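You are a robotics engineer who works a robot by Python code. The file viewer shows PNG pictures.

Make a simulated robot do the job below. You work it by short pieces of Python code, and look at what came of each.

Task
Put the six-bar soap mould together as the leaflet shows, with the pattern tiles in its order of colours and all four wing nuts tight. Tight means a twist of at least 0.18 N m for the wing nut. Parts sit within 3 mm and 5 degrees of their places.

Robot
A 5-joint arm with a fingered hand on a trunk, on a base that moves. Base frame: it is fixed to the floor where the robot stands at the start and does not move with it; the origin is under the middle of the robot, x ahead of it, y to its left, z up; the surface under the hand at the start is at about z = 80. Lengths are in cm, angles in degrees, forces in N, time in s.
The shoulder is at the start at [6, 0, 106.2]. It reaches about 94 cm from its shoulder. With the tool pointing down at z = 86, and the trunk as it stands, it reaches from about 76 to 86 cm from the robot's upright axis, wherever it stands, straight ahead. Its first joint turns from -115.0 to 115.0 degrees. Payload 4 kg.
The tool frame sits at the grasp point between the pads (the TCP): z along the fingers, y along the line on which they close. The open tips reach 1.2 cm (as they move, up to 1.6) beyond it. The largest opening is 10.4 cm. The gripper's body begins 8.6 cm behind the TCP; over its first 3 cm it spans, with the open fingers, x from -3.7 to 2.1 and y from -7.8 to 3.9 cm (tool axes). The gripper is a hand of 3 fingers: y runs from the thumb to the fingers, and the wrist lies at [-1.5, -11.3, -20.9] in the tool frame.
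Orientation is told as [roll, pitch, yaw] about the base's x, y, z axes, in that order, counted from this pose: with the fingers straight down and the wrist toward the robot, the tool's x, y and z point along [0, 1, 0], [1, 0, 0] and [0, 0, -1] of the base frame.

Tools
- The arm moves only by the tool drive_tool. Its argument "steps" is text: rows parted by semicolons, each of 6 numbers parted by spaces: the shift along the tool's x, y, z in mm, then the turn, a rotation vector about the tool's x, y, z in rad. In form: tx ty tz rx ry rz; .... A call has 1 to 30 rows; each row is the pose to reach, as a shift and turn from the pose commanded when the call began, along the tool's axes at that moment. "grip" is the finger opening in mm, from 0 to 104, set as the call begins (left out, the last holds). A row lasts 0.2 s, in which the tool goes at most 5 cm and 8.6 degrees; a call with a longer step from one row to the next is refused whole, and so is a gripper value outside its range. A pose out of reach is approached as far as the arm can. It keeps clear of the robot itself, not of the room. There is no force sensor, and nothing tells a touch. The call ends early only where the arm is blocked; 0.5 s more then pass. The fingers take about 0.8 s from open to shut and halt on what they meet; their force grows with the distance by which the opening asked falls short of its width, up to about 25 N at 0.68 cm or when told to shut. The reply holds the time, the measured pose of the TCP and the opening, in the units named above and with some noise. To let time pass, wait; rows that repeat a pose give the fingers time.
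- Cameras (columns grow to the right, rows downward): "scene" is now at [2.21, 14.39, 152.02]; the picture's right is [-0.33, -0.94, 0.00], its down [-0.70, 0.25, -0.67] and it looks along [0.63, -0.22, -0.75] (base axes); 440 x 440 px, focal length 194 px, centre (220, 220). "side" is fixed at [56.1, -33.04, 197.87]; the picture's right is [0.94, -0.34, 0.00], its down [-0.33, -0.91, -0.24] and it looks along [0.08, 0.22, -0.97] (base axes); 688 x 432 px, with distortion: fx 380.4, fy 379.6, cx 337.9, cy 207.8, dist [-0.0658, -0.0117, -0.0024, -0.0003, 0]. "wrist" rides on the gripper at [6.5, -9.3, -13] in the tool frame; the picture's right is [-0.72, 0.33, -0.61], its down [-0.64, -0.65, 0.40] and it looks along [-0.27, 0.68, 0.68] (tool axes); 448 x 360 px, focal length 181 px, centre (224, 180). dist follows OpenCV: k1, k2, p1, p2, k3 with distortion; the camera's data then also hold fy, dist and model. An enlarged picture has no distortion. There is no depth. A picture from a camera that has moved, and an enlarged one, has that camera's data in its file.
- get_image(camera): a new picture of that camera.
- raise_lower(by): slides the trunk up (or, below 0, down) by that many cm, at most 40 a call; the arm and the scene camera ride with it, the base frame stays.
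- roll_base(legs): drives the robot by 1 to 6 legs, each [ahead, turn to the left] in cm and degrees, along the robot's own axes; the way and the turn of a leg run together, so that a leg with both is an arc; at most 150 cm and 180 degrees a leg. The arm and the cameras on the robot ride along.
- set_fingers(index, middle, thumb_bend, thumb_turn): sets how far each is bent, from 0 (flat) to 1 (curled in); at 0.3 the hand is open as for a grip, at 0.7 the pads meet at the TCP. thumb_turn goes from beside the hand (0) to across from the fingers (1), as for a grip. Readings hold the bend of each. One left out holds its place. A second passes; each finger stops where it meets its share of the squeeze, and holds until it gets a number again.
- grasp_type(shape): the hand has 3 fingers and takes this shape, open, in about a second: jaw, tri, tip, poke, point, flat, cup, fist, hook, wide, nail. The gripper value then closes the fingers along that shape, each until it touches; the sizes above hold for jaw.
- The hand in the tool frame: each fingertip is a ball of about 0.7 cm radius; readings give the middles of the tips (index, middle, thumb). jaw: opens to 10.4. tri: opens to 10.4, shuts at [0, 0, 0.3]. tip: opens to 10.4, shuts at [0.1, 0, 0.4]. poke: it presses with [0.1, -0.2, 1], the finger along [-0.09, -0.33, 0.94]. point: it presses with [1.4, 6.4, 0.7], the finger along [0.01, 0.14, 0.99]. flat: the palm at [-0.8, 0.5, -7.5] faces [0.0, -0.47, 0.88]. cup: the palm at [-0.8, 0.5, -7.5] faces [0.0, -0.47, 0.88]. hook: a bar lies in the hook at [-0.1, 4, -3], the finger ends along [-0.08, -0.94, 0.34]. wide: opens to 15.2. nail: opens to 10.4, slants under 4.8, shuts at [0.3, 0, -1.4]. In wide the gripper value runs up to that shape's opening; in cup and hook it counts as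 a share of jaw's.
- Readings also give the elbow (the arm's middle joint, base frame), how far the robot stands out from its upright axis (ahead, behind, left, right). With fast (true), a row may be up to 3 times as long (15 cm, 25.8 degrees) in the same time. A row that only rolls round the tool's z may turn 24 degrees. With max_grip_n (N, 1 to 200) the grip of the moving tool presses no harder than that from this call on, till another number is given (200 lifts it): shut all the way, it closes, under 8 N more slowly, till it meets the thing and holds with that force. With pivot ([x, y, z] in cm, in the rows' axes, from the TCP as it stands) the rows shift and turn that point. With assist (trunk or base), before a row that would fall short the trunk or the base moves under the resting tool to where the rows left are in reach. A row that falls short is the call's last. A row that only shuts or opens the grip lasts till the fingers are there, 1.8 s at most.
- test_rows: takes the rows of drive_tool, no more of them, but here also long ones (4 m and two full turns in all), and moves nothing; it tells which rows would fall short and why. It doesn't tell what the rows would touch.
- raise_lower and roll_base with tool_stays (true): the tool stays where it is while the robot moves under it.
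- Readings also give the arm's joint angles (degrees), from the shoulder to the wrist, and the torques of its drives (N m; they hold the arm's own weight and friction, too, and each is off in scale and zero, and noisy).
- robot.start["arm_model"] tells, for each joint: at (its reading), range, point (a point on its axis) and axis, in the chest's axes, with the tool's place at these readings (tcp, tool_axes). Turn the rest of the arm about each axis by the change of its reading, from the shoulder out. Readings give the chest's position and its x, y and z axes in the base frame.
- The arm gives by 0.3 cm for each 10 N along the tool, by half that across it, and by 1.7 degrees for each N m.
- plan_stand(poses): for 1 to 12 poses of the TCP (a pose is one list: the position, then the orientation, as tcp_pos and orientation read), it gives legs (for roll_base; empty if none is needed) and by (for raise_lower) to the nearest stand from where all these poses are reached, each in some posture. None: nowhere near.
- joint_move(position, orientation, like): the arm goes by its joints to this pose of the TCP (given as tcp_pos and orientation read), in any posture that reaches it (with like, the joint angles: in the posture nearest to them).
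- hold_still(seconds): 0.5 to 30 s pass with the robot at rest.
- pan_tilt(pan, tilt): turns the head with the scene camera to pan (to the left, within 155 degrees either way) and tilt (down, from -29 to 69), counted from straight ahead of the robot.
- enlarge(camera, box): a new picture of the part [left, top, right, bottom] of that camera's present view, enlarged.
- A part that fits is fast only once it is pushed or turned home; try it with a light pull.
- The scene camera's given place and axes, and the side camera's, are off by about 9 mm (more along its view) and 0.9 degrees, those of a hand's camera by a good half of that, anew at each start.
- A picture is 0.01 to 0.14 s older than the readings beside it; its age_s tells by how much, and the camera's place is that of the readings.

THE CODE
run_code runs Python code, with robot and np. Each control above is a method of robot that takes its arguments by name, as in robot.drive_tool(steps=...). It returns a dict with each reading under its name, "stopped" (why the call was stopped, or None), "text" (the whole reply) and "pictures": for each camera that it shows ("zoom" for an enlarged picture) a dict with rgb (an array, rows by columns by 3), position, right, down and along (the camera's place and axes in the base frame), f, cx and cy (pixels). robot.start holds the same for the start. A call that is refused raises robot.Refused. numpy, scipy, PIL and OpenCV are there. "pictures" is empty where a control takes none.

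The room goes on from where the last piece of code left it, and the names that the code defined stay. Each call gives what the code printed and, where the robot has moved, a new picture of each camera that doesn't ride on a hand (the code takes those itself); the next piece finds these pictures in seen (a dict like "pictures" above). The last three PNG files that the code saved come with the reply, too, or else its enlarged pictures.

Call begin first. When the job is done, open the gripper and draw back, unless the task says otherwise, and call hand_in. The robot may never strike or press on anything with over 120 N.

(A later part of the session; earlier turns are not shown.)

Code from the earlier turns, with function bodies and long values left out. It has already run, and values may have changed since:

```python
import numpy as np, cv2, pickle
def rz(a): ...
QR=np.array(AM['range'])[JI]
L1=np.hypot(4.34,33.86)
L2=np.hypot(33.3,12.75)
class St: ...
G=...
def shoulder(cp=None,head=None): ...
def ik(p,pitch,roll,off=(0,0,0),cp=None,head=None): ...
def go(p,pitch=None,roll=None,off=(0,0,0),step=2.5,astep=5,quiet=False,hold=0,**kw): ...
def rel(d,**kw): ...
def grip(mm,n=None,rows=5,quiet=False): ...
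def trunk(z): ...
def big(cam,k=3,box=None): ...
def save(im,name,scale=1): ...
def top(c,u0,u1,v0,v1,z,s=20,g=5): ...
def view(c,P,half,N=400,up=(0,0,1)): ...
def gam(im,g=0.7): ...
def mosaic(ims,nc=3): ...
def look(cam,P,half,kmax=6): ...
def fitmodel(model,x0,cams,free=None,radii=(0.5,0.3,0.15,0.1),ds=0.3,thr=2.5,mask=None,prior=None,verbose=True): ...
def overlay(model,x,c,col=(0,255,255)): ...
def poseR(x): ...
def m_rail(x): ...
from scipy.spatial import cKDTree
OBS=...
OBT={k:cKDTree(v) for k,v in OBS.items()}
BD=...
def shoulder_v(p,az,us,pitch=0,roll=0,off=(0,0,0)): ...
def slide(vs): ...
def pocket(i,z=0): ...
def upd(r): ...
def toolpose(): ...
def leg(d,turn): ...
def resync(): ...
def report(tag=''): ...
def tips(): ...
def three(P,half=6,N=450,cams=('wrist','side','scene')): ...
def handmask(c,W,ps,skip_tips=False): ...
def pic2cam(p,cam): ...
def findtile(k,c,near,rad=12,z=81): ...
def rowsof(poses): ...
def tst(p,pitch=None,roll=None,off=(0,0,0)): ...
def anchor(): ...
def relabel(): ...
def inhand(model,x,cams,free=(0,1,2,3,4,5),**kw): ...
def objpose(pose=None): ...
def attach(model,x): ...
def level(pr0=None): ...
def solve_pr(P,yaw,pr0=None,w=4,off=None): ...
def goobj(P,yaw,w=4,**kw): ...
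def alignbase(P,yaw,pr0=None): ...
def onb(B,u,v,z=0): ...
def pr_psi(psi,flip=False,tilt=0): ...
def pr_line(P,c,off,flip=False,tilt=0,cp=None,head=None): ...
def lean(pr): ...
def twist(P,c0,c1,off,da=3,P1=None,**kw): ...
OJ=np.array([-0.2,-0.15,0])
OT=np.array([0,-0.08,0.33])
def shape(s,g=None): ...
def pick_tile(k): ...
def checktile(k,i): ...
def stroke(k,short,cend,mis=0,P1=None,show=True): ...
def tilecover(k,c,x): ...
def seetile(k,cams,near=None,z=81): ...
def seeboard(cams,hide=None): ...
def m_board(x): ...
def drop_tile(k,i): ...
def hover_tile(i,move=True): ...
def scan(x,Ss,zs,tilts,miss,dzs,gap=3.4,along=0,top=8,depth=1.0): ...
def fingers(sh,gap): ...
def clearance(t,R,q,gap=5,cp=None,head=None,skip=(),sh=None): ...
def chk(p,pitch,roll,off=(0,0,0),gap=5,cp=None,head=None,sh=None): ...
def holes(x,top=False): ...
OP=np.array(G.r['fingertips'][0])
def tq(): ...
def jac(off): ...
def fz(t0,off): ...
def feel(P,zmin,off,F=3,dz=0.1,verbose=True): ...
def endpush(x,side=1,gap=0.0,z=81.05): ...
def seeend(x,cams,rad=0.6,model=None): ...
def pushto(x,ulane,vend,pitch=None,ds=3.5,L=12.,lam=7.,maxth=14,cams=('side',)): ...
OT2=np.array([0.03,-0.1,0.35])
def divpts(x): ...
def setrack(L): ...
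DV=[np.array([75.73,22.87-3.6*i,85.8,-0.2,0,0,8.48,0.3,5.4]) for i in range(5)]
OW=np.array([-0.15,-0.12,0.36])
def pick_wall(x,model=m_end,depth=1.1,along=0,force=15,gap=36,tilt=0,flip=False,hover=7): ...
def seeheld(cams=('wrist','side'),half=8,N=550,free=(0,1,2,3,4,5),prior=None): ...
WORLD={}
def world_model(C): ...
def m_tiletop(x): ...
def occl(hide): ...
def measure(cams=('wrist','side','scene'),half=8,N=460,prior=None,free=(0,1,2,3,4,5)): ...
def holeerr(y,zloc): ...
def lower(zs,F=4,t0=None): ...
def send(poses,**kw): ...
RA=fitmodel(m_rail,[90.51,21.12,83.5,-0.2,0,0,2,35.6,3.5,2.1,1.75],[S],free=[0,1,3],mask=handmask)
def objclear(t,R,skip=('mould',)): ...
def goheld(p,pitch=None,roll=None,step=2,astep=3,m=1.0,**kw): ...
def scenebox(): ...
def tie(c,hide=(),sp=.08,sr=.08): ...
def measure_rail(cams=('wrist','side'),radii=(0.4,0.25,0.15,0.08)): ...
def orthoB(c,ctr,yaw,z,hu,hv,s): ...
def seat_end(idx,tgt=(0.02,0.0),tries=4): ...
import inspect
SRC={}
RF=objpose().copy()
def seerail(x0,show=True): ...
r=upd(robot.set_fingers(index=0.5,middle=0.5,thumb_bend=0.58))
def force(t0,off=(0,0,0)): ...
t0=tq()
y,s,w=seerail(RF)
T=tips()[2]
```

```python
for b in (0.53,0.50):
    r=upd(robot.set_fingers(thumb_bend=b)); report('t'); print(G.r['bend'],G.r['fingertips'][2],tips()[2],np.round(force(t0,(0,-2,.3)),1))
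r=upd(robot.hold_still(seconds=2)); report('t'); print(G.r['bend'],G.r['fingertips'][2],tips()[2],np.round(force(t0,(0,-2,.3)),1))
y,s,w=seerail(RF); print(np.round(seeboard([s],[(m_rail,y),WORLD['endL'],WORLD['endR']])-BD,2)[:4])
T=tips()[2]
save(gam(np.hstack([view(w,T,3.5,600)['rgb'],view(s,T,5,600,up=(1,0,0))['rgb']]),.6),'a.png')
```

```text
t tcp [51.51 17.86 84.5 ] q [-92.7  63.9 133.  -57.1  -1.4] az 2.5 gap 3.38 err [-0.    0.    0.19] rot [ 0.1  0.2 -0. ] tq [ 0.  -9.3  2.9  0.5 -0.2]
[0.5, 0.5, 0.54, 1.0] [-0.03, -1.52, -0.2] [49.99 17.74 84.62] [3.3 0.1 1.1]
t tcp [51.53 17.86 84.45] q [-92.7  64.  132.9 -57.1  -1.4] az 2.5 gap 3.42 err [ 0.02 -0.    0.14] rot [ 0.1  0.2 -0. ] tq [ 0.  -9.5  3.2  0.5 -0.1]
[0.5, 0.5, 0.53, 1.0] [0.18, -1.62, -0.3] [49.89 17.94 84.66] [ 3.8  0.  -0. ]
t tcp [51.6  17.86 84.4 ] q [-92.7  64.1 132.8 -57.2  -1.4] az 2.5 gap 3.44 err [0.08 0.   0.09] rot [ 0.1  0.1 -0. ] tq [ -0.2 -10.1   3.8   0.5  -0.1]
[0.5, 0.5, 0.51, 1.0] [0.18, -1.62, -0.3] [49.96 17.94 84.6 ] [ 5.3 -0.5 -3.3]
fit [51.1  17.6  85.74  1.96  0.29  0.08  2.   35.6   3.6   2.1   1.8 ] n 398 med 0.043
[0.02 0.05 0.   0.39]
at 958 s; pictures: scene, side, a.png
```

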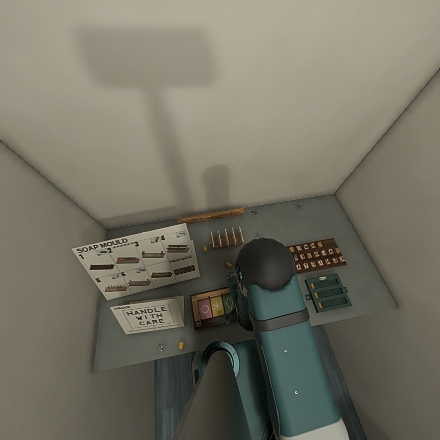

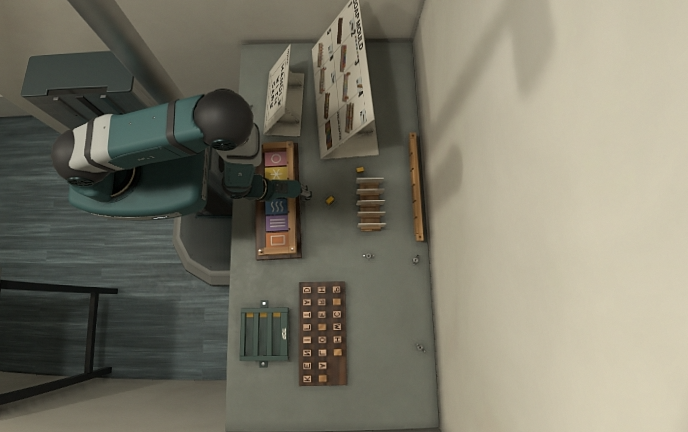

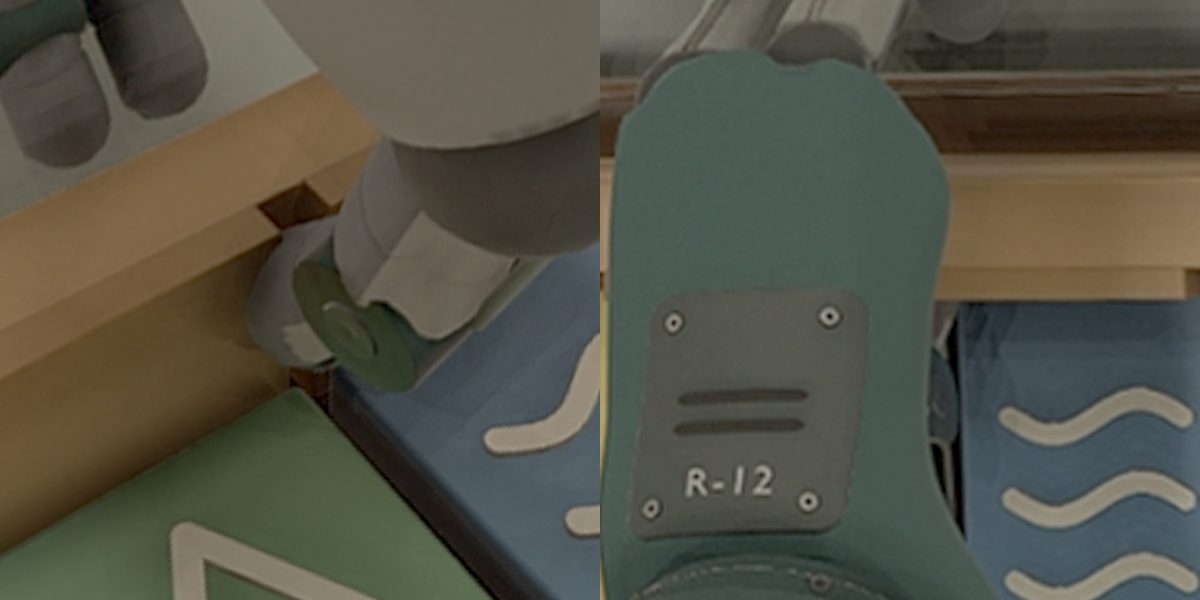

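```python
def st(tag=''): 
    report(tag); print('   ',G.r['bend'],G.r['fingertips'][2],tips()[2],np.round(force(t0,(0,-2,.3)),1))
r=upd(robot.hold_still(seconds=8)); st('w')
for k in range(2):
    rel([0,-0.2,-0.05],quiet=True); st('r')
    rel([0,0.4,-0.05],quiet=True); st('l')
    rel([0,-0.2,0],quiet=True)
st()
y,s,w=seerail(RF); print(np.round(seeboard([s],[(m_rail,y),WORLD['endL'],WORLD['endR']])-BD,2)[:4])
T=tips()[2]
save(gam(np.hstack([view(w,T,3.5,600)['rgb'],view(s,T,5,600,up=(1,0,0))['rgb']]),.6),'a.png')
```

```text
w tcp [51.6  17.86 84.4 ] q [-92.7  64.1 132.8 -57.2  -1.4] az 2.5 gap 3.44 err [0.08 0.   0.09] rot [ 0.1  0.1 -0. ] tq [ -0.2 -10.2   3.7   0.5  -0.1]
    [0.5, 0.5, 0.51, 1.0] [0.18, -1.62, -0.3] [49.96 17.94 84.6 ] [ 5.2 -0.5 -3.1]
r tcp [51.55 17.72 84.34] q [-92.5  64.2 132.8 -57.2  -1.5] az 2.3 gap 3.48 err [0.04 0.06 0.08] rot [0.  0.2 0.2] tq [ 0.5 -9.6  3.6  0.5 -0.2]
    [0.5, 0.5, 0.51, 1.0] [0.18, -1.56, -0.28] [49.97 17.81 84.53] [ 4.7  1.3 -1.5]
l tcp [51.41 18.05 84.08] q [-93.   64.7 132.6 -57.4  -1.5] az 2.8 gap 3.85 err [-0.11 -0.01 -0.13] rot [0.  0.3 0. ] tq [ -0.2 -12.7   0.3  -0.8   0. ]
    [0.5, 0.5, 0.5, 1.0] [0.02, -2.06, -0.3] [49.34 17.93 84.27] [-1.1 -1.2 -2.7]
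r tcp [51.41 17.75 84.16] q [-92.5  64.5 132.8 -57.4  -1.5] az 2.3 gap 4.52 err [-0.1   0.09 -0.  ] rot [0.  0.3 0.1] tq [  0.1 -12.4   1.1  -0.3  -0.1]
    [0.5, 0.5, 0.5, 1.0] [0.01, -2.73, 0.16] [48.7  17.59 83.85] [ 0.4 -0.  -2.5]
l tcp [51.5  18.1  84.25] q [-93.   64.4 132.8 -57.5  -1.6] az 2.8 gap 4.8 err [-0.01  0.04  0.13] rot [-0.   0.1  0.1] tq [ -0.3 -10.    2.    0.5  -0.1]
    [0.5, 0.5, 0.51, 1.0] [-0.3, -2.89, 0.21] [48.66 17.59 83.88] [ 1.8 -1.1  2.4]
 tcp [51.45 17.97 84.28] q [-92.8  64.3 132.9 -57.4  -1.7] az 2.6 gap 4.99 err [-0.06  0.11  0.17] rot [-0.1  0.2  0.3] tq [  0.  -11.1   0.8   0.   -0.1]
    [0.5, 0.5, 0.5, 1.0] [0.02, -3.22, 0.13] [48.25 17.77 83.97] [-0.3 -0.3  1.9]
fit [51.18 17.68 85.74  2.03  0.29  0.08  2.   35.6   3.6   2.1   1.8 ] n 396 med 0.016
[0.02 0.05 0.   0.4 ]
at 970 s; pictures: scene, side, a.png
```

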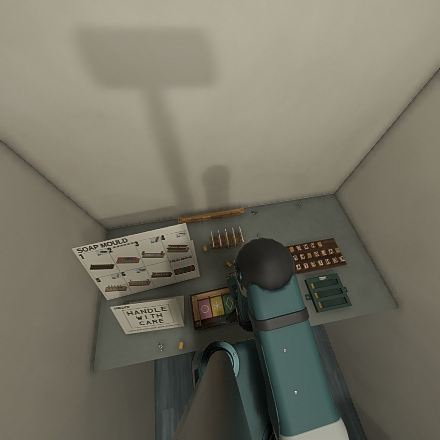

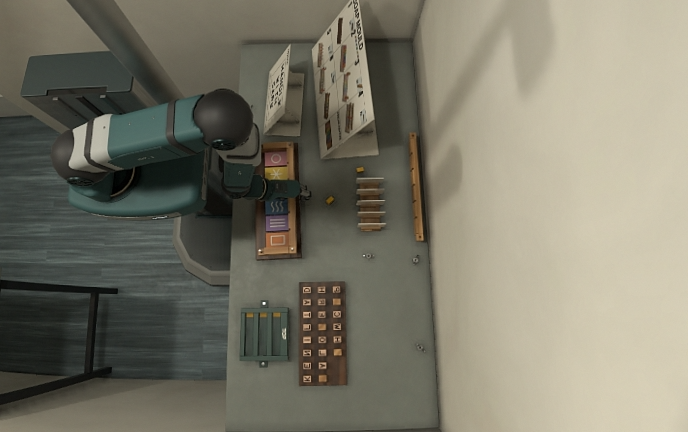

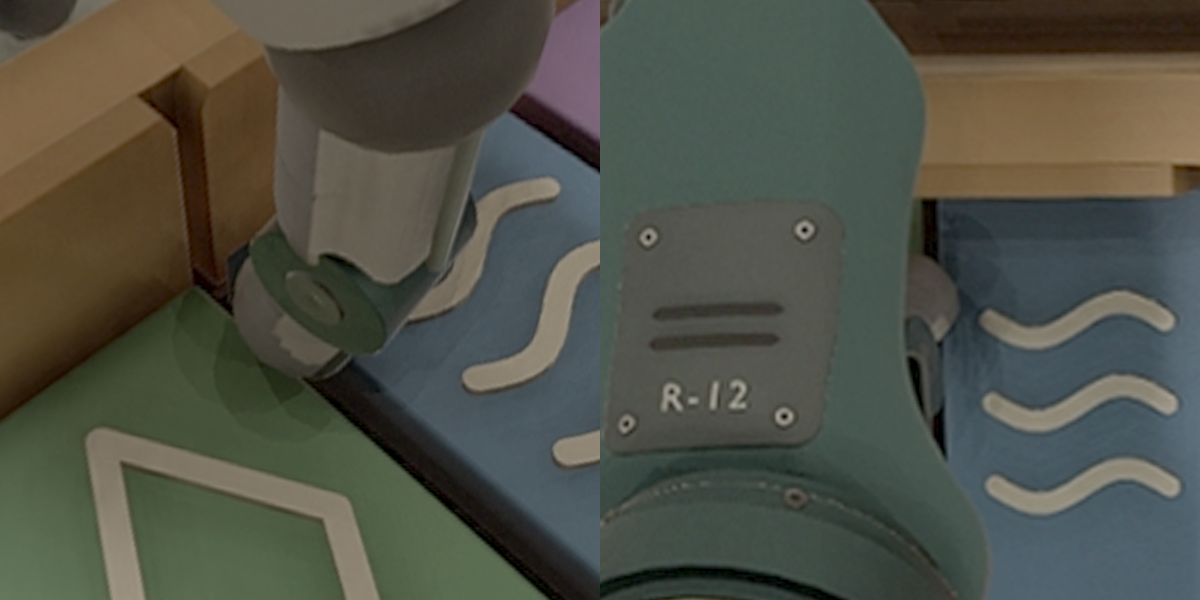

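```python
G.r['shape']
rel([0,0,2.5],step=.6); st()
y,s,w=seerail(RF)
rel([0,0,8],step=1.5)
upd(robot.grasp_type(shape='jaw')); grip(36,15)
relabel()
go([62,0,100],0,0)
s=big('side',6,(245,135,310,265)); c=look('scene',BD[:3],24)
y=fitmodel(m_rail,RF,[s,c],free=[0,1,2,3,4,5],mask=handmask,radii=(.4,.2,.1,.08),thr=1.5,ds=.25); print(holeerr(y,-1.8)@rz(BD[3]))
b=seeboard([s,c],[(m_rail,y),WORLD['endL'],WORLD['endR']]); print(np.round(b-BD,2)[:4])
save(gam(np.vstack([overlay(m_board,b,overlay(m_rail,y,view(k,onb(BD,0,0,3),21,(1400,600),up=(1,0,0))))['rgb'] for k in(s,c)])),'b.png')
```

```text
go tcp [51.54 17.98 86.62] q [-92.8  59.9 135.8 -56.3  -1.7] az 2.6 gap 5.23 err [0.03 0.12 0.01] rot [-0.  -0.2  0.3] tq [  0.1 -12.6  -0.   -0.6  -0. ]
 tcp [51.54 17.98 86.62] q [-92.8  59.9 135.8 -56.3  -1.7] az 2.6 gap 5.23 err [0.03 0.12 0.01] rot [-0.  -0.2  0.3] tq [  0.1 -12.6  -0.   -0.6  -0. ]
    [0.5, 0.5, 0.5, 1.0] [-0.12, -3.38, 0.3] [48.2  17.63 86.12] [-1.6 -0.5 -1. ]
fit [51.18 17.68 85.74  2.03  0.29  0.08  2.   35.6   3.6   2.1   1.8 ] n 391 med 0.015
go tcp [51.37 17.97 94.55] q [-92.8  43.1 144.2 -47.8  -1.7] az 2.6 gap 5.23 err [-0.14  0.11 -0.06] rot [-0.  -0.1  0.3] tq [  0.2 -11.3  -1.2  -0.6  -0. ]
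grip 3.6 [0.56, 0.56, 0.56, 1.0] [[0.58, 2.49, 0.44], [-1.11, 2.56, 0.34], [-0.08, -2.6, 0.33]]
go tcp [ 61.97  -0.08 100.01] q [-71.3  37.2 122.7 -16.7   0. ] az -18.9 gap 3.6 err [-0.03 -0.08  0.01] rot [ 0.1  0.2 -0. ] tq [  0.1 -13.1  -5.8  -0.6  -0. ]
fit [51.18 17.69 85.83  2.05  0.03  0.15  2.   35.6   3.6   2.1   1.8 ] n 790 med 0.017
[[-0.02 -0.03 -2.87]
 [ 0.07 -0.02 -2.95]]
[-0.03  0.03  0.    0.13]
at 979 s; pictures: scene, side, b.png
```

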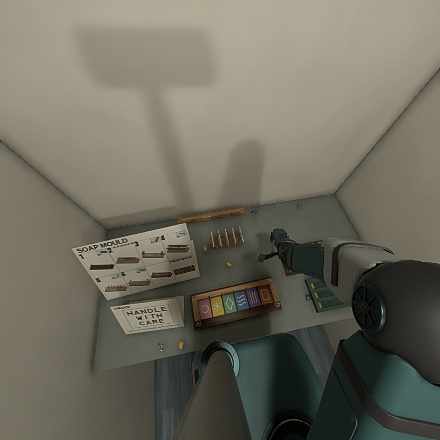

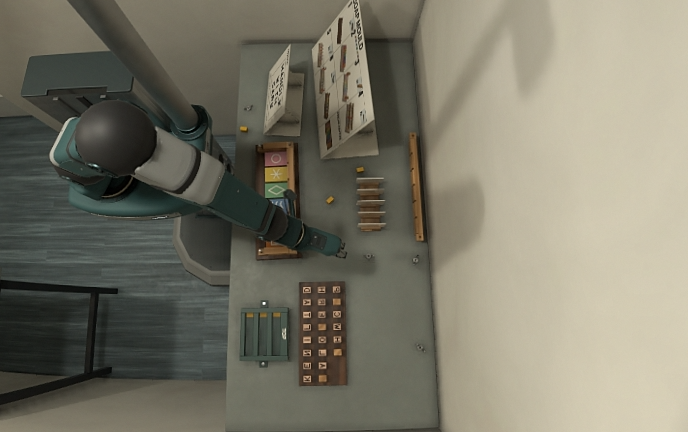

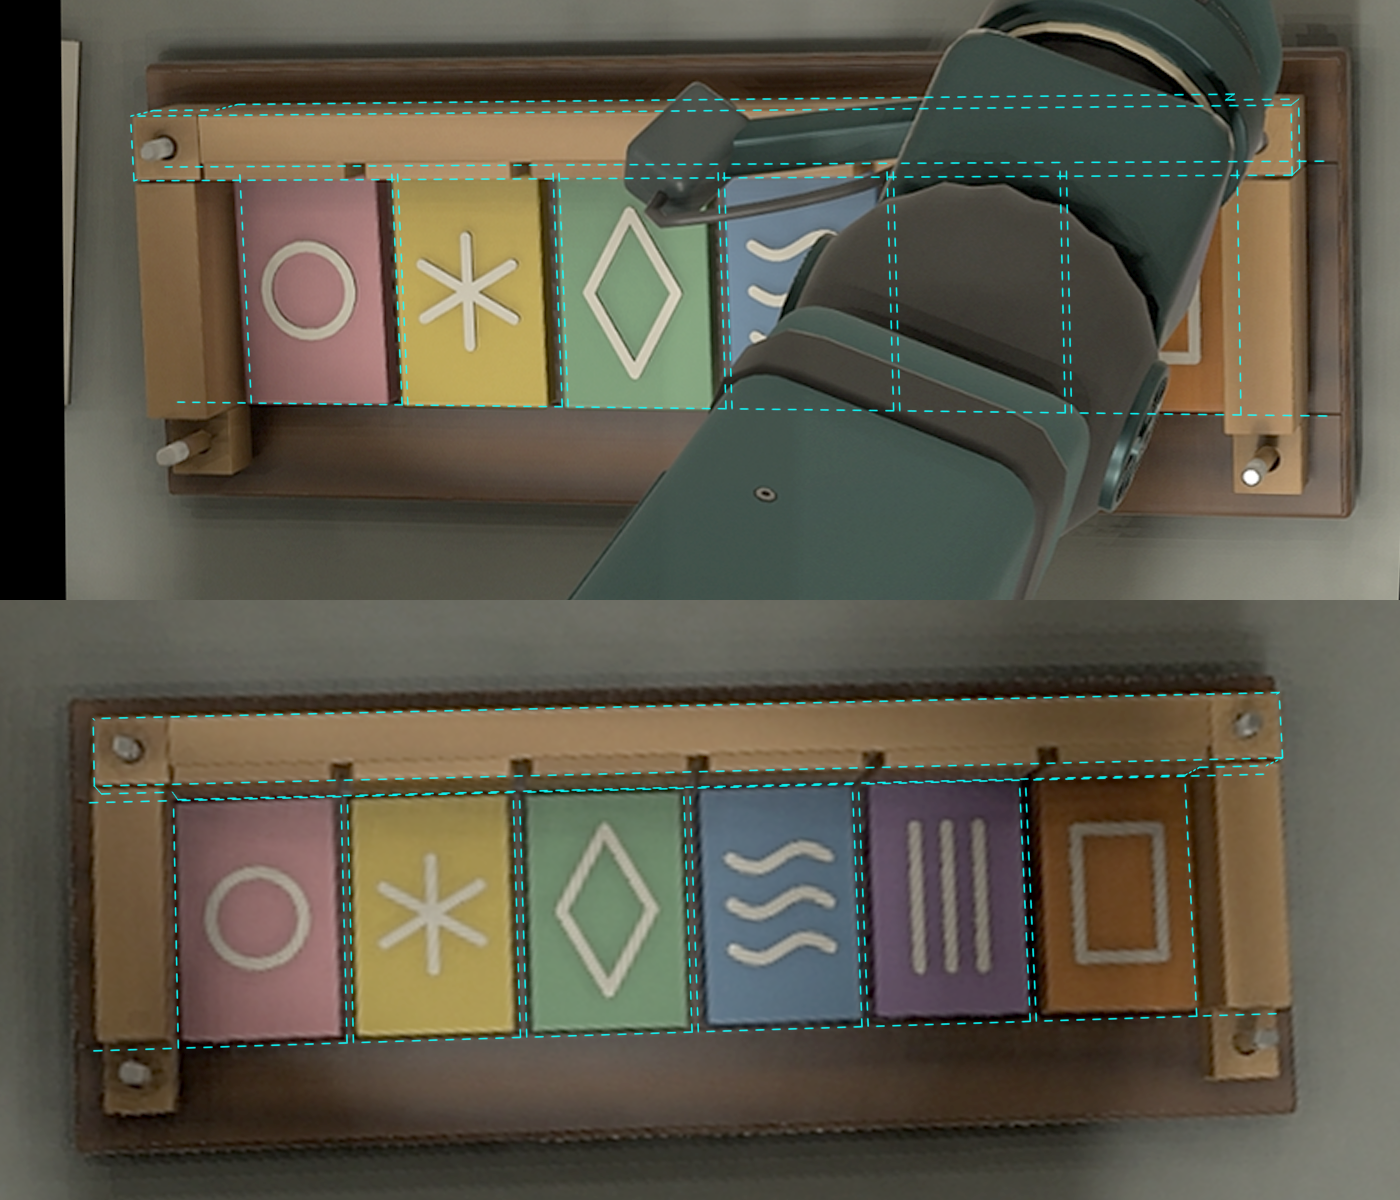

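```python
y[2]=85.66; y[4:6]=0; WORLD['far']=(m_rail,y.copy()); RF=y.copy()
print(np.round(RA,2)); print([np.round(d,2) for d in DV][:2]); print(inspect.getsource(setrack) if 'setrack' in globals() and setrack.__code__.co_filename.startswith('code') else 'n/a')
print({k:(np.round(v.min(0),1),np.round(v.max(0),1)) for k,v in OBS.items()})
s=big('side',6,(345,120,440,275)); c=look('scene',[83,17,82],24)
RA=fitmodel(m_rail,RA,[s,c],free=[0,1,3],mask=handmask,radii=(.3,.15,.1),thr=1.5,ds=.25)
save(gam(np.vstack([top(s,68,96,-8,44,80.5,s=22,g=2),top(c,68,96,-8,44,80.5,s=22,g=2)])),'a.png')
for p in(-20,-12,12,20): print(p,pr_psi(p),pr_psi(p,True),lean(pr_psi(p)),lean(pr_psi(p,True)))
print(OP,OW,OT,OT2,OJ,L1,L2,shoulder(),G.cp,QR)
```

```text
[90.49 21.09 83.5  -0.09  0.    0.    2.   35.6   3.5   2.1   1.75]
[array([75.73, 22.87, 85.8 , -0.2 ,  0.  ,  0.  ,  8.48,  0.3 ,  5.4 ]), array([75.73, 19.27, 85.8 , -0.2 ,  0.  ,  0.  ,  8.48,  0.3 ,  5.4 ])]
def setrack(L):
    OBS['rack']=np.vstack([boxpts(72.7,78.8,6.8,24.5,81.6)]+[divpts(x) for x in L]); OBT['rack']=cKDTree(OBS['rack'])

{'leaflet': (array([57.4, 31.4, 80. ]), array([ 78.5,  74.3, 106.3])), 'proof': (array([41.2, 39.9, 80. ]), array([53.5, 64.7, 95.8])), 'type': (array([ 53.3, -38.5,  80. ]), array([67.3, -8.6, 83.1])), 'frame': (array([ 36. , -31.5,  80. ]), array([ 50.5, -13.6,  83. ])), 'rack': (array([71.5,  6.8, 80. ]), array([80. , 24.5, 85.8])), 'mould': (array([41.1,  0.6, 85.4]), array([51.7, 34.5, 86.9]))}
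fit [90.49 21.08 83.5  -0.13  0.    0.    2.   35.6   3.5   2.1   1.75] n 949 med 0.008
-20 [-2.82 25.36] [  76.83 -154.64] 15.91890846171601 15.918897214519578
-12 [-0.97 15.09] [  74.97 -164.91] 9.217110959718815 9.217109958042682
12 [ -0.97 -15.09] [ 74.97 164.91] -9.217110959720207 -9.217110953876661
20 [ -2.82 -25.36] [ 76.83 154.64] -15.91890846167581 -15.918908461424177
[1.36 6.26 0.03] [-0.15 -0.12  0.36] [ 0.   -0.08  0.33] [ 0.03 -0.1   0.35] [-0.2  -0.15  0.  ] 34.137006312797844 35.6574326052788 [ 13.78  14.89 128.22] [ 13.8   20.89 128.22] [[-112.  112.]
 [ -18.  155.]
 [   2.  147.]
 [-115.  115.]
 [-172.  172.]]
at 979 s; pictures: a.png
```

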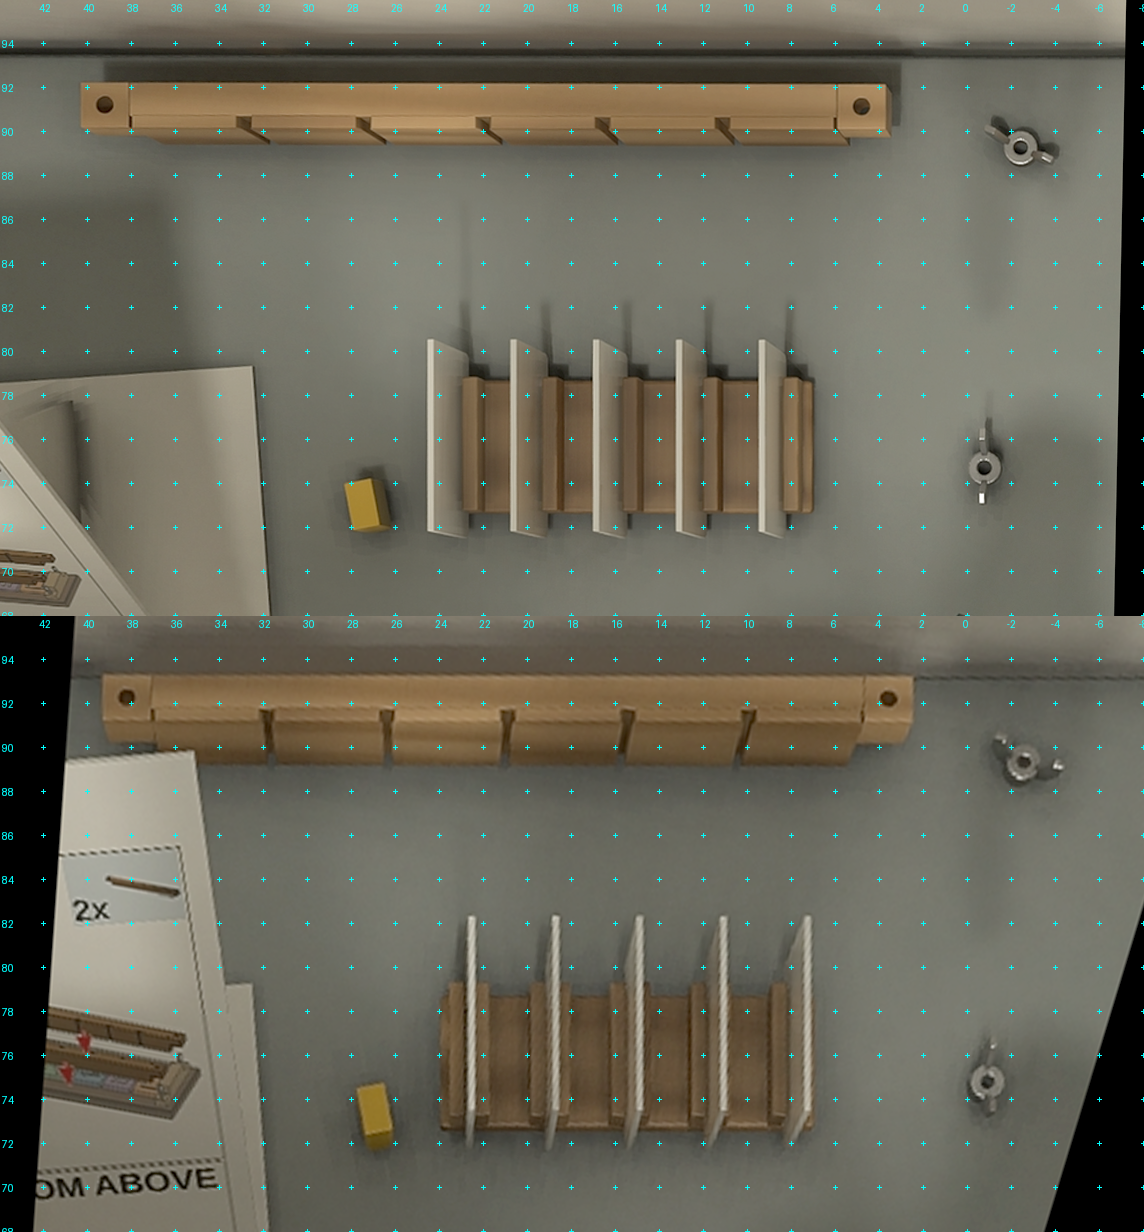

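```python
def railpts(x):
    w,L,H=x[6:9]; P=[(a,b,c) for a in(-1,0,1) for b in np.arange(-L/2,L/2+.1,.5) for c in(0,-1.2,-2.4)]
    return x[:3]+np.array(P)@poseR(x).T
OBS['mould']=np.vstack([OBS['mould'],railpts(RF)]); OBT['mould']=cKDTree(OBS['mould'])
def sph(t,R,sh,gap): 
    F=fingers(sh,gap); return np.array([t+R@np.array(p) for p,r in F]),np.array([r for p,r in F])
for sv in(-2,4):
  cp=np.array([13.8,sv+6,116.])
  for pi in(0,5,10):
    for u in(92.5,85.5):
        print(sv,pi,u,end=' '); chk([u,7,81.5],pi,0,OP,cp=cp,sh='point')
    t,R,q,az=ik([92.3,7,81.5],pi,0,OP,cp); P,r=sph(t,R,'point',0); print('   rail',np.round(cKDTree(railpts(RA)).query(P)[0]-r,1),'z',np.round((P[:,2]-r).min(),1))
```

```text
-2 0 92.5 q [-94.7  70.1  63.1   9.8   0. ] ok az 4.4 {'rack': 3.2, 'back': 0.7}
-2 0 85.5 q [-95.1  60.5  84.8  -2.3   0. ] ok az 4.9 {'rack': 1.3}
   rail [ 0.3 -0.2  1.4  3.3  0.5  2.3  3.8  2.9  4.5  6.6] z 80.8
-2 5 92.5 q [-94.7  71.8  56.8  19.5   0. ] ok az 4.4 {'rack': 3.8, 'back': 0.7}
-2 5 85.5 q [-95.1  60.8  80.5   6.6   0. ] ok az 4.9 {'rack': 1.3}
   rail [ 0.3 -0.   1.5  3.5  0.8  2.3  3.8  2.9  4.4  6.6] z 80.8
-2 10 92.5 q [-94.7  74.6  48.4  30.    0. ] ok az 4.4 {'rack': 4.5, 'back': 0.5}
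-2 10 85.5 q [-95.1  61.9  75.3  15.8   0. ] ok az 4.9 {'rack': 1.3}
   rail [0.3 0.2 1.6 3.6 1.  2.3 3.9 3.  4.3 6.6] z 80.8
4 0 92.5 q [-90.3  69.4  64.8   8.9   0. ] ok az 0.1 {'rack': 2.6, 'back': 0.7}
4 0 85.5 q [-90.3  59.9  86.2  -3.1   0. ] ok az 0.1 {'rack': 0.8}
   rail [ 0.3 -0.2  1.4  3.3  0.5  2.4  4.   3.   4.6  6.7] z 80.8
4 5 92.5 q [-90.3  70.9  58.7  18.5   0. ] ok az 0.1 {'rack': 3.2, 'back': 0.7}
4 5 85.5 q [-90.3  60.2  81.9   5.8   0. ] ok az 0.1 {'rack': 0.8}
   rail [ 0.3 -0.   1.5  3.5  0.7  2.4  4.   3.   4.5  6.7] z 80.8
4 10 92.5 q [-90.3  73.5  50.7  28.8   0. ] ok az 0.1 {'rack': 4.0, 'back': 0.5}
4 10 85.5 q [-90.3  61.2  76.8  15.    0. ] ok az 0.1 {'rack': 0.9}
   rail [0.3 0.1 1.6 3.6 1.  2.4 4.1 3.  4.4 6.7] z 80.8
at 979 s; pictures: none, as the robot has not moved
```

```python
go([66,12,108],5,0,quiet=True)
slide(-2); trunk(116); anchor()
shape('point'); print(G.r['fingertips'])
go([90,7,92],10,0,OP,quiet=True); relabel()
G.minclear=0.3
go([92.45,7,85.2],10,0,OP); print(tips()[0])
C,V=three([92,7,83.5],6)
RA=fitmodel(m_rail,RA,C[1:],free=[0,1,3],mask=handmask,radii=(.3,.15,.1),thr=1.5,ds=.25)
save(gam(mosaic(V,3)),'a.png')
```

```text
base [ 13.93   4.11 128.25] head -90.3 shoulder [ 13.9   -1.89 128.25]
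[[1.33, 6.65, -0.22], [-0.95, -0.7, -5.39], [1.91, 3.38, -2.81]]
go tcp [86.36  5.16 86.33] q [-94.7  70.2  50.8  32.1   0. ] az 4.4 gap 0.0 err [-0.05 -0.02  0.01] rot [-0.   0.1  0.2] tq [  0.5 -20.4  -9.8  -0.6  -0.1]
[92.35  7.03 85.27]
fit [90.5  21.08 83.5  -0.14  0.    0.    2.   35.6   3.5   2.1   1.75] n 371 med 0.017
at 990 s; pictures: scene, side, a.png
```

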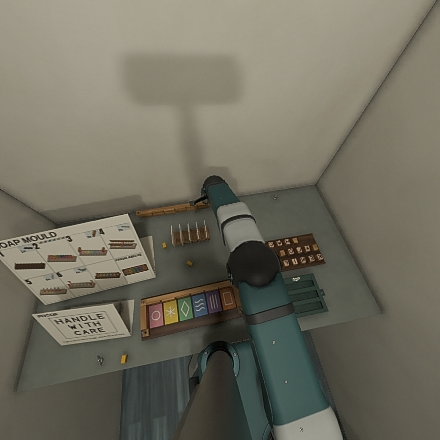

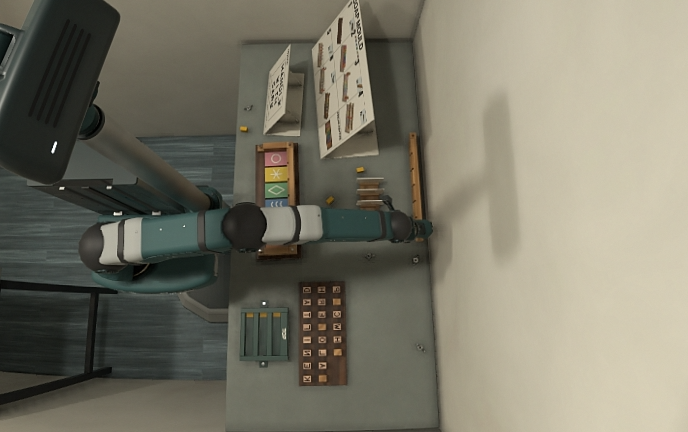

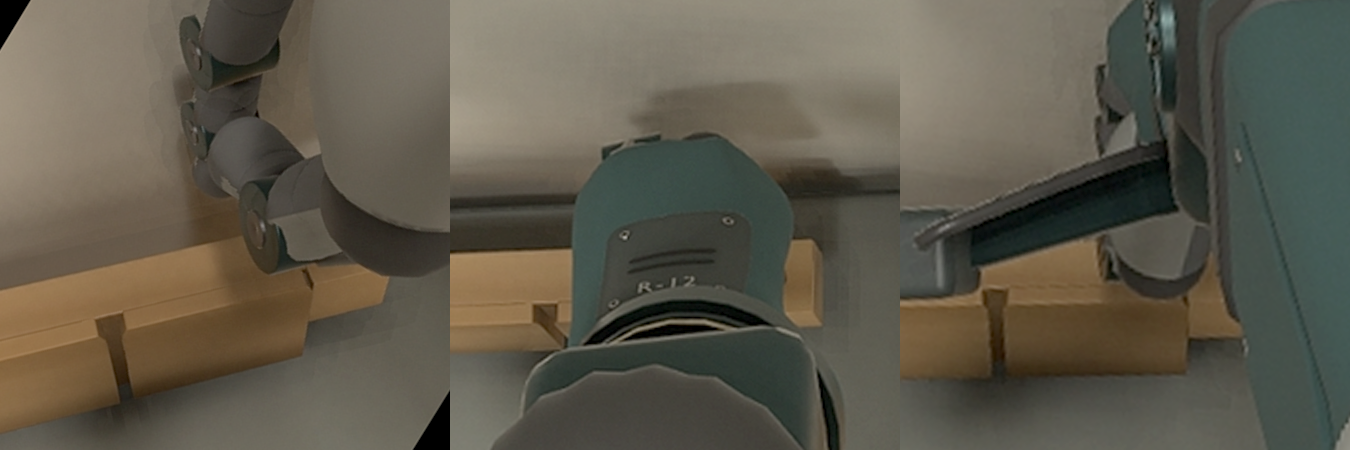

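```python
print(G.r['fingertips'],G.r['bend'],tips())
t,R=toolpose(); w=look('wrist',t+R@np.array([0.5,2,-2]),7)
save(gam(view(w,t+R@np.array([0.5,2,-2]),6,700)['rgb']),'a.png')
```

```text
[[1.4, 6.21, -0.03], [-0.86, -0.74, -5.84], [1.87, 3.12, -2.71]] [0.29, 1.0, 0.99, 0.87] [[92.35  7.03 85.27]
 [86.72  4.33 92.21]
 [89.75  7.3  88.45]]
at 990 s; pictures: a.png
```

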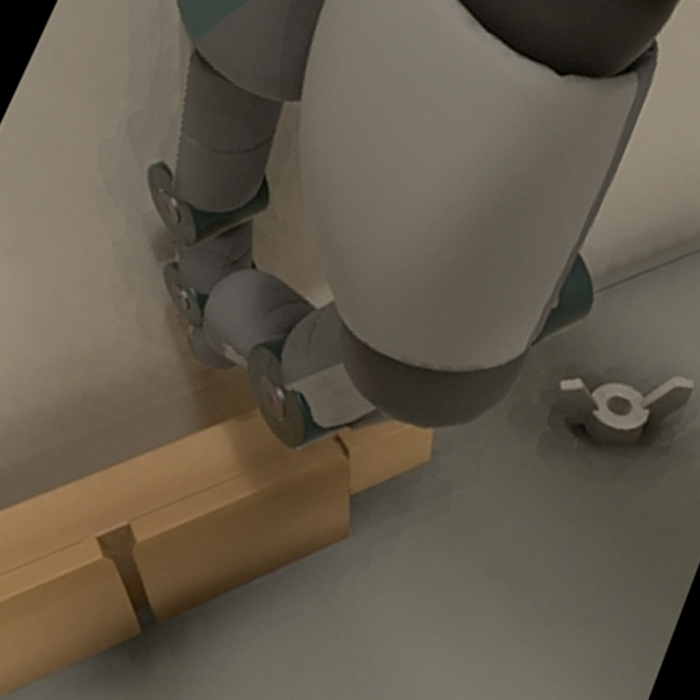

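```python
relabel(); go([92.55,7,84.6],10,0,OP,quiet=True,step=.4); t0=tq()
for z in(84,83.3,82.5,81.65):
    go([92.55,7,z],10,0,OP,quiet=True,step=.4); print(z,np.round(force(t0,OP),1),tips()[0])
go([89.5,7.2,81.65],10,0,OP,step=.3); print(np.round(force(t0,OP),1),tips()[0])
def seeA(x0):
    s=big('side',6,(365,120,440,260)); 
    y=fitmodel(m_rail,x0,[s],free=[0,1,3],mask=handmask,radii=(1.0,.5,.25,.1),thr=1.5,ds=.25)
    return y,s
x=RA.copy(); x[3]=-7.5; x[0]=89.55
RA1,s=seeA(x); w=look('wrist',[88,12,82],10)
save(gam(np.hstack([overlay(m_rail,RA1,view(s,[88,20,82],21,(1000,500),up=(1,0,0)))['rgb'],overlay(m_rail,RA1,view(w,[88,10,82],7,500))['rgb']])),'a.png')
```

```text
84 [-0.8  0.1  0.7] [92.47  7.18 84.09]
83.3 [-0.5  0.2  0.4] [92.5   7.03 83.34]
82.5 [0.1 0.2 0.1] [92.51  7.01 82.53]
81.65 [-0.2  0.4  0. ] [92.54  7.03 81.75]
go tcp [83.43  5.32 82.65] q [-95.   68.3  61.6  23.1   0.3] az 4.7 gap 0.0 err [-0.04 -0.04 -0.12] rot [ 0.1 -0.  -0.1] tq [  0.1 -20.1  -8.7  -0.4  -0.1]
[-0.1  0.3  1.7] [89.43  7.19 81.61]
fit [89.56 21.07 83.5  -7.57  0.    0.    2.   35.6   3.5   2.1   1.75] n 411 med 0.011
at 997 s; pictures: scene, side, a.png
```

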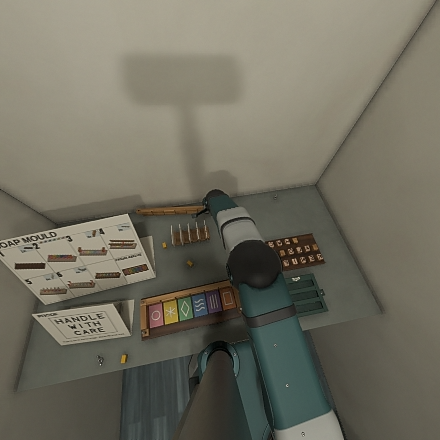

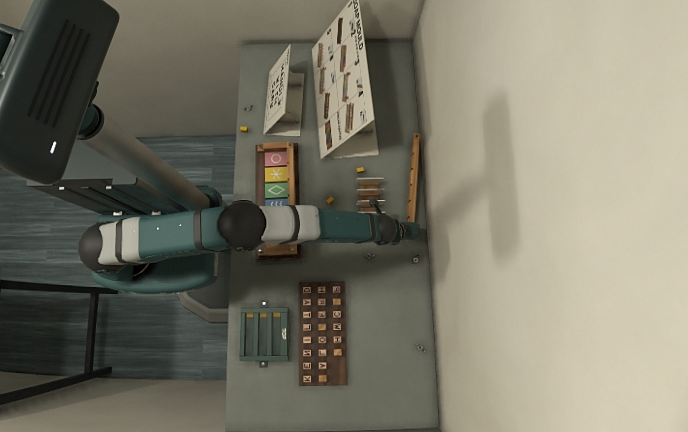

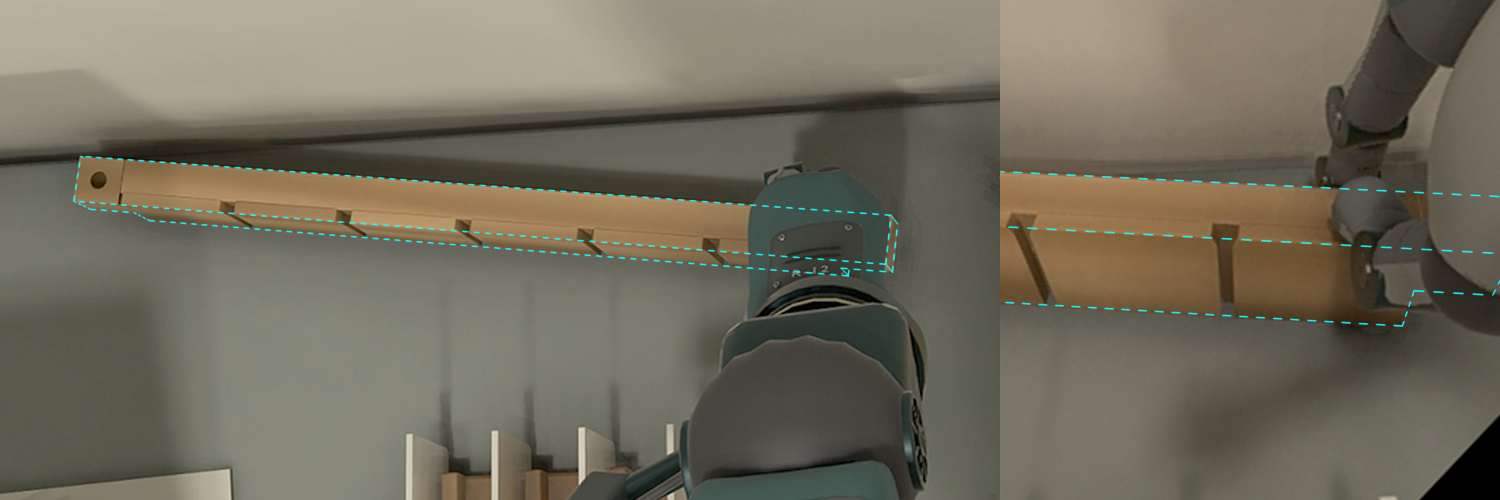

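```python
go([90.1,7.2,81.65],10,0,OP,step=.3,quiet=True); go([90.3,7.2,90],10,0,OP,step=1,quiet=True); go([86,14,94],10,0,OP,quiet=True)
slide(5); anchor()
for pi in(10,15,20):
    for u in(92.1,88.6):
        print(pi,u,end=' '); chk([u,23.5,81.65],pi,0,OP,sh='point')
x=RA1.copy(); x[0]=87; x[3]=0
P=x[:3]+[0,.9,-1.1]; pi,ro,psi=pr_line(P,0,OW); print(pi,ro,psi); chk(P,pi,ro,OW,gap=3.6,sh='jaw')
RA1,s=seeA(RA1)
```

```text
base [ 13.79  10.67 116.09] head -90.2 shoulder [ 13.76   4.67 116.09]
10 92.1 q [-101.7   78.5   40.4   34.2    0. ] ok az 11.5 {'rack': 3.5, 'back': 0.9}
10 88.6 q [-102.2   70.    57.8   25.2    0. ] ok az 12.0 {'leaflet': 4.4, 'rack': 1.2, 'back': 4.4}
15 92.1 q [-101.7   87.8   19.9   50.4    0. ] ok az 11.5 {'rack': 4.5, 'back': 0.7}
15 88.6 q [-102.2   73.3   48.9   35.8    0. ] ok az 12.0 {'leaflet': 4.5, 'rack': 1.5, 'back': 4.2}
20 92.1 out of reach
20 88.6 q [-102.2   79.    35.8   48.2    0. ] ok az 12.0 {'leaflet': 4.8, 'rack': 2.0, 'back': 3.9}
-0.8991232535333629 14.53066024340896 -11.558869754662567
q [-101.8   72.4   56.7   12.9   14.5] ok az 11.6 {'leaflet': 5.7, 'rack': 3.1, 'back': 1.5}
fit [89.56 21.04 83.5  -7.57  0.    0.    2.   35.6   3.5   2.1   1.75] n 425 med 0.009
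at 1003 s; pictures: scene, side, 1788_zoom.png, 1789_zoom.png, 1790_zoom.png
```

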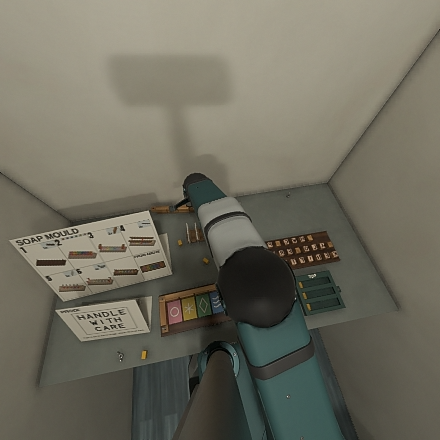

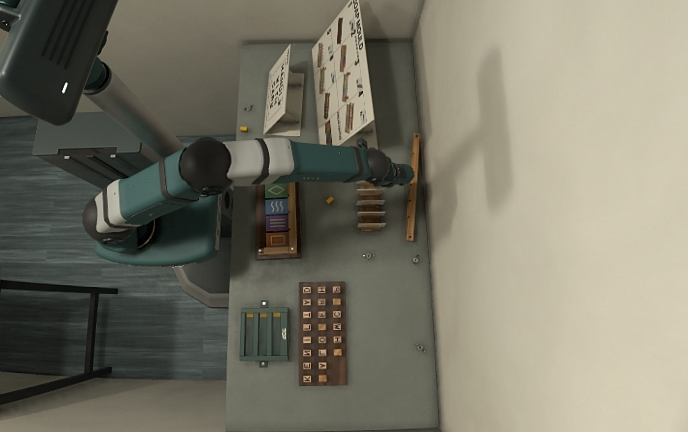

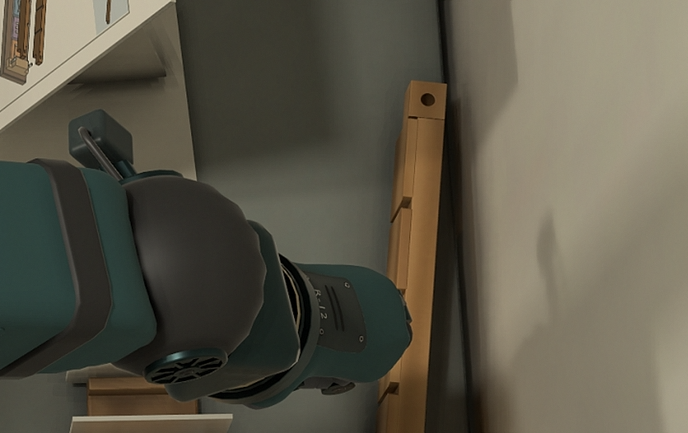

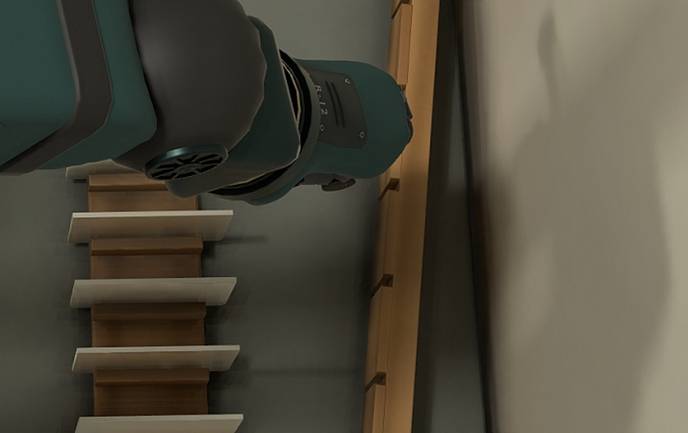

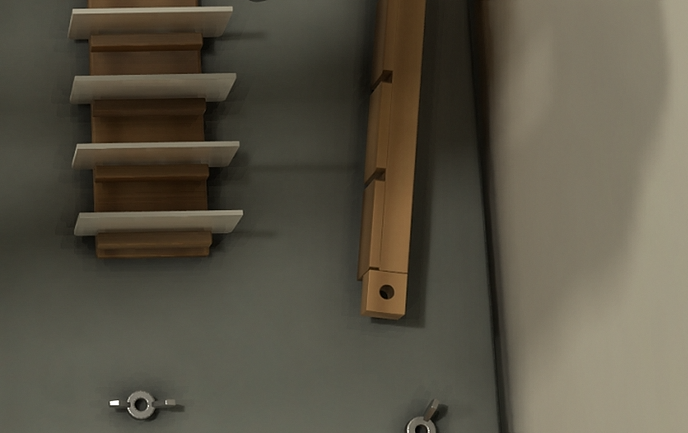

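```python
go([90,21,90],10,0,OP,quiet=True); relabel()
go([92.0,22.3,85.2],10,0,OP,quiet=True,step=1); relabel(); go([92.0,22.3,84.6],10,0,OP,quiet=True,step=.4); t0=tq()
for z in(83.8,82.8,81.6):
    go([92.0,22.3,z],10,0,OP,quiet=True,step=.4); f=force(t0,OP); print(z,np.round(f,1),tips()[0]); assert f[2]<4
go([90.2,22.3,81.6],10,0,OP,step=.25); print(np.round(force(t0,OP),1),tips()[0])
def seeA(x0,yaws=(0,)):
    s=big('side',6,(365,120,440,260)); out=[]
    for dy in yaws:
        x=x0.copy(); x[3]+=dy
        out.append(fitmodel(m_rail,x,[s],free=[0,1,3],mask=handmask,radii=(1.0,.5,.25,.1),thr=1.5,ds=.25))
    return out[len(out)//2],s
x=RA1.copy(); x[3]=-4; x[0]=88.4
RA2,s=seeA(x,(-2,0,2)); w=look('wrist',[88,20,82],10)
save(gam(np.hstack([overlay(m_rail,RA2,view(s,[88,20,82],21,(1000,500),up=(1,0,0)))['rgb'],overlay(m_rail,RA2,view(w,[88,21,82],7,500))['rgb']])),'a.png')
```

```text
83.8 [ 0.4 -0.1 -0.4] [92.01 22.15 83.92]
82.8 [ 0.4 -0.2  0. ] [91.96 22.27 82.79]
81.6 [0.2 0.2 0.2] [92.07 22.3  81.77]
go tcp [84.51 19.72 82.72] q [-101.1   72.8   52.    28.     0.2] az 10.9 gap 0.0 err [ 0.1  -0.08  0.01] rot [ 0.1 -0.2 -0.2] tq [ -0.2 -20.7  -8.7  -0.4  -0. ]
[ 1.  -0.2  0.5] [90.36 22.2  81.64]
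fit [88.47 21.1  83.5  -5.27  0.    0.    2.   35.6   3.5   2.1   1.75] n 353 med 0.030
fit [88.47 21.1  83.5  -5.27  0.    0.    2.   35.6   3.5   2.1   1.75] n 353 med 0.030
fit [88.41 20.48 83.5  -5.27  0.    0.    2.   35.6   3.5   2.1   1.75] n 338 med 0.031
at 1012 s; pictures: scene, side, a.png
```

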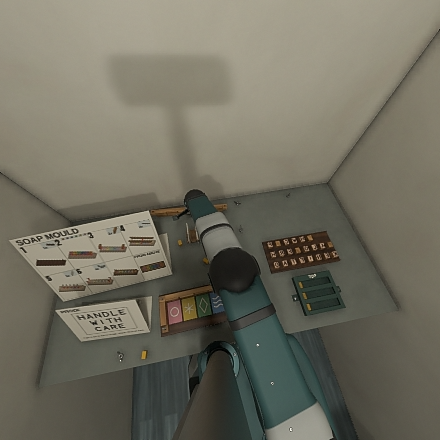

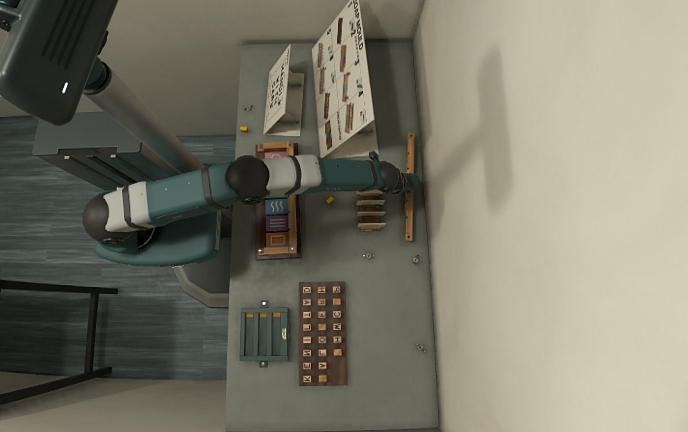

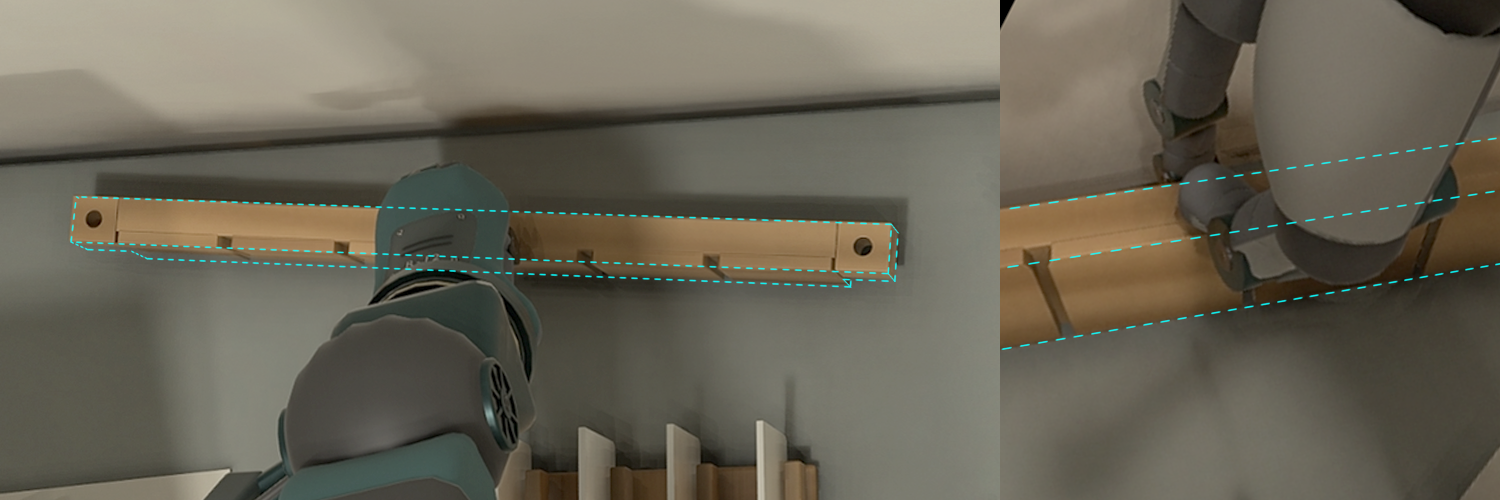

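```python
yy=fitmodel(m_rail,RA2,[s,w],free=[0,1,2,3,4,5],mask=handmask,radii=(.5,.25,.1),thr=1.5,ds=.25)
go([90.2,22.3,81.35],10,0,OP,step=.1); print(np.round(force(t0,OP),1),tips()[0])
go([88.7,22.3,81.3],10,0,OP,step=.2); print(np.round(force(t0,OP),1),tips()[0])
x=RA2.copy(); x[3]=-2.5; x[0]=87.0
RA3,s=seeA(x); w=look('wrist',[88,20,82],10)
yy=fitmodel(m_rail,RA3,[s,w],free=[0,1,2,3,4,5],mask=handmask,radii=(.5,.25,.1),thr=1.5,ds=.25)
save(gam(np.hstack([overlay(m_rail,yy,view(s,[88,20,82],21,(1000,500),up=(1,0,0)))['rgb'],overlay(m_rail,yy,view(w,[88,21,82],7,500))['rgb']])),'a.png')
```

```text
fit [88.46 21.08 83.55 -5.33 -0.89 -0.39  2.   35.6   3.5   2.1   1.75] n 614 med 0.022
go tcp [84.41 19.71 82.43] q [-101.1   73.    52.1   27.8    0.2] az 10.9 gap 0.0 err [ 0.   -0.09 -0.03] rot [ 0.1 -0.1 -0.2] tq [ -0.2 -20.2  -8.8  -0.4  -0. ]
[ 0.3 -0.3  1.3] [90.15 22.24 81.35]
go tcp [82.96 19.8  82.46] q [-101.4   70.    58.3   24.6    0. ] az 11.2 gap 9.6 err [0.05 0.02 0.04] rot [ 0.  -0.1  0. ] tq [ -0.2 -19.8  -8.5  -0.4  -0. ]
[ 0.4 -0.3  1.8] [88.81 22.27 81.33]
fit [86.95 21.22 83.5  -2.16  0.    0.    2.   35.6   3.5   2.1   1.75] n 354 med 0.016
fit [86.96 21.23 83.42 -2.21 -1.75 -0.35  2.   35.6   3.5   2.1   1.75] n 624 med 0.016
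at 1015 s; pictures: scene, side, a.png
```

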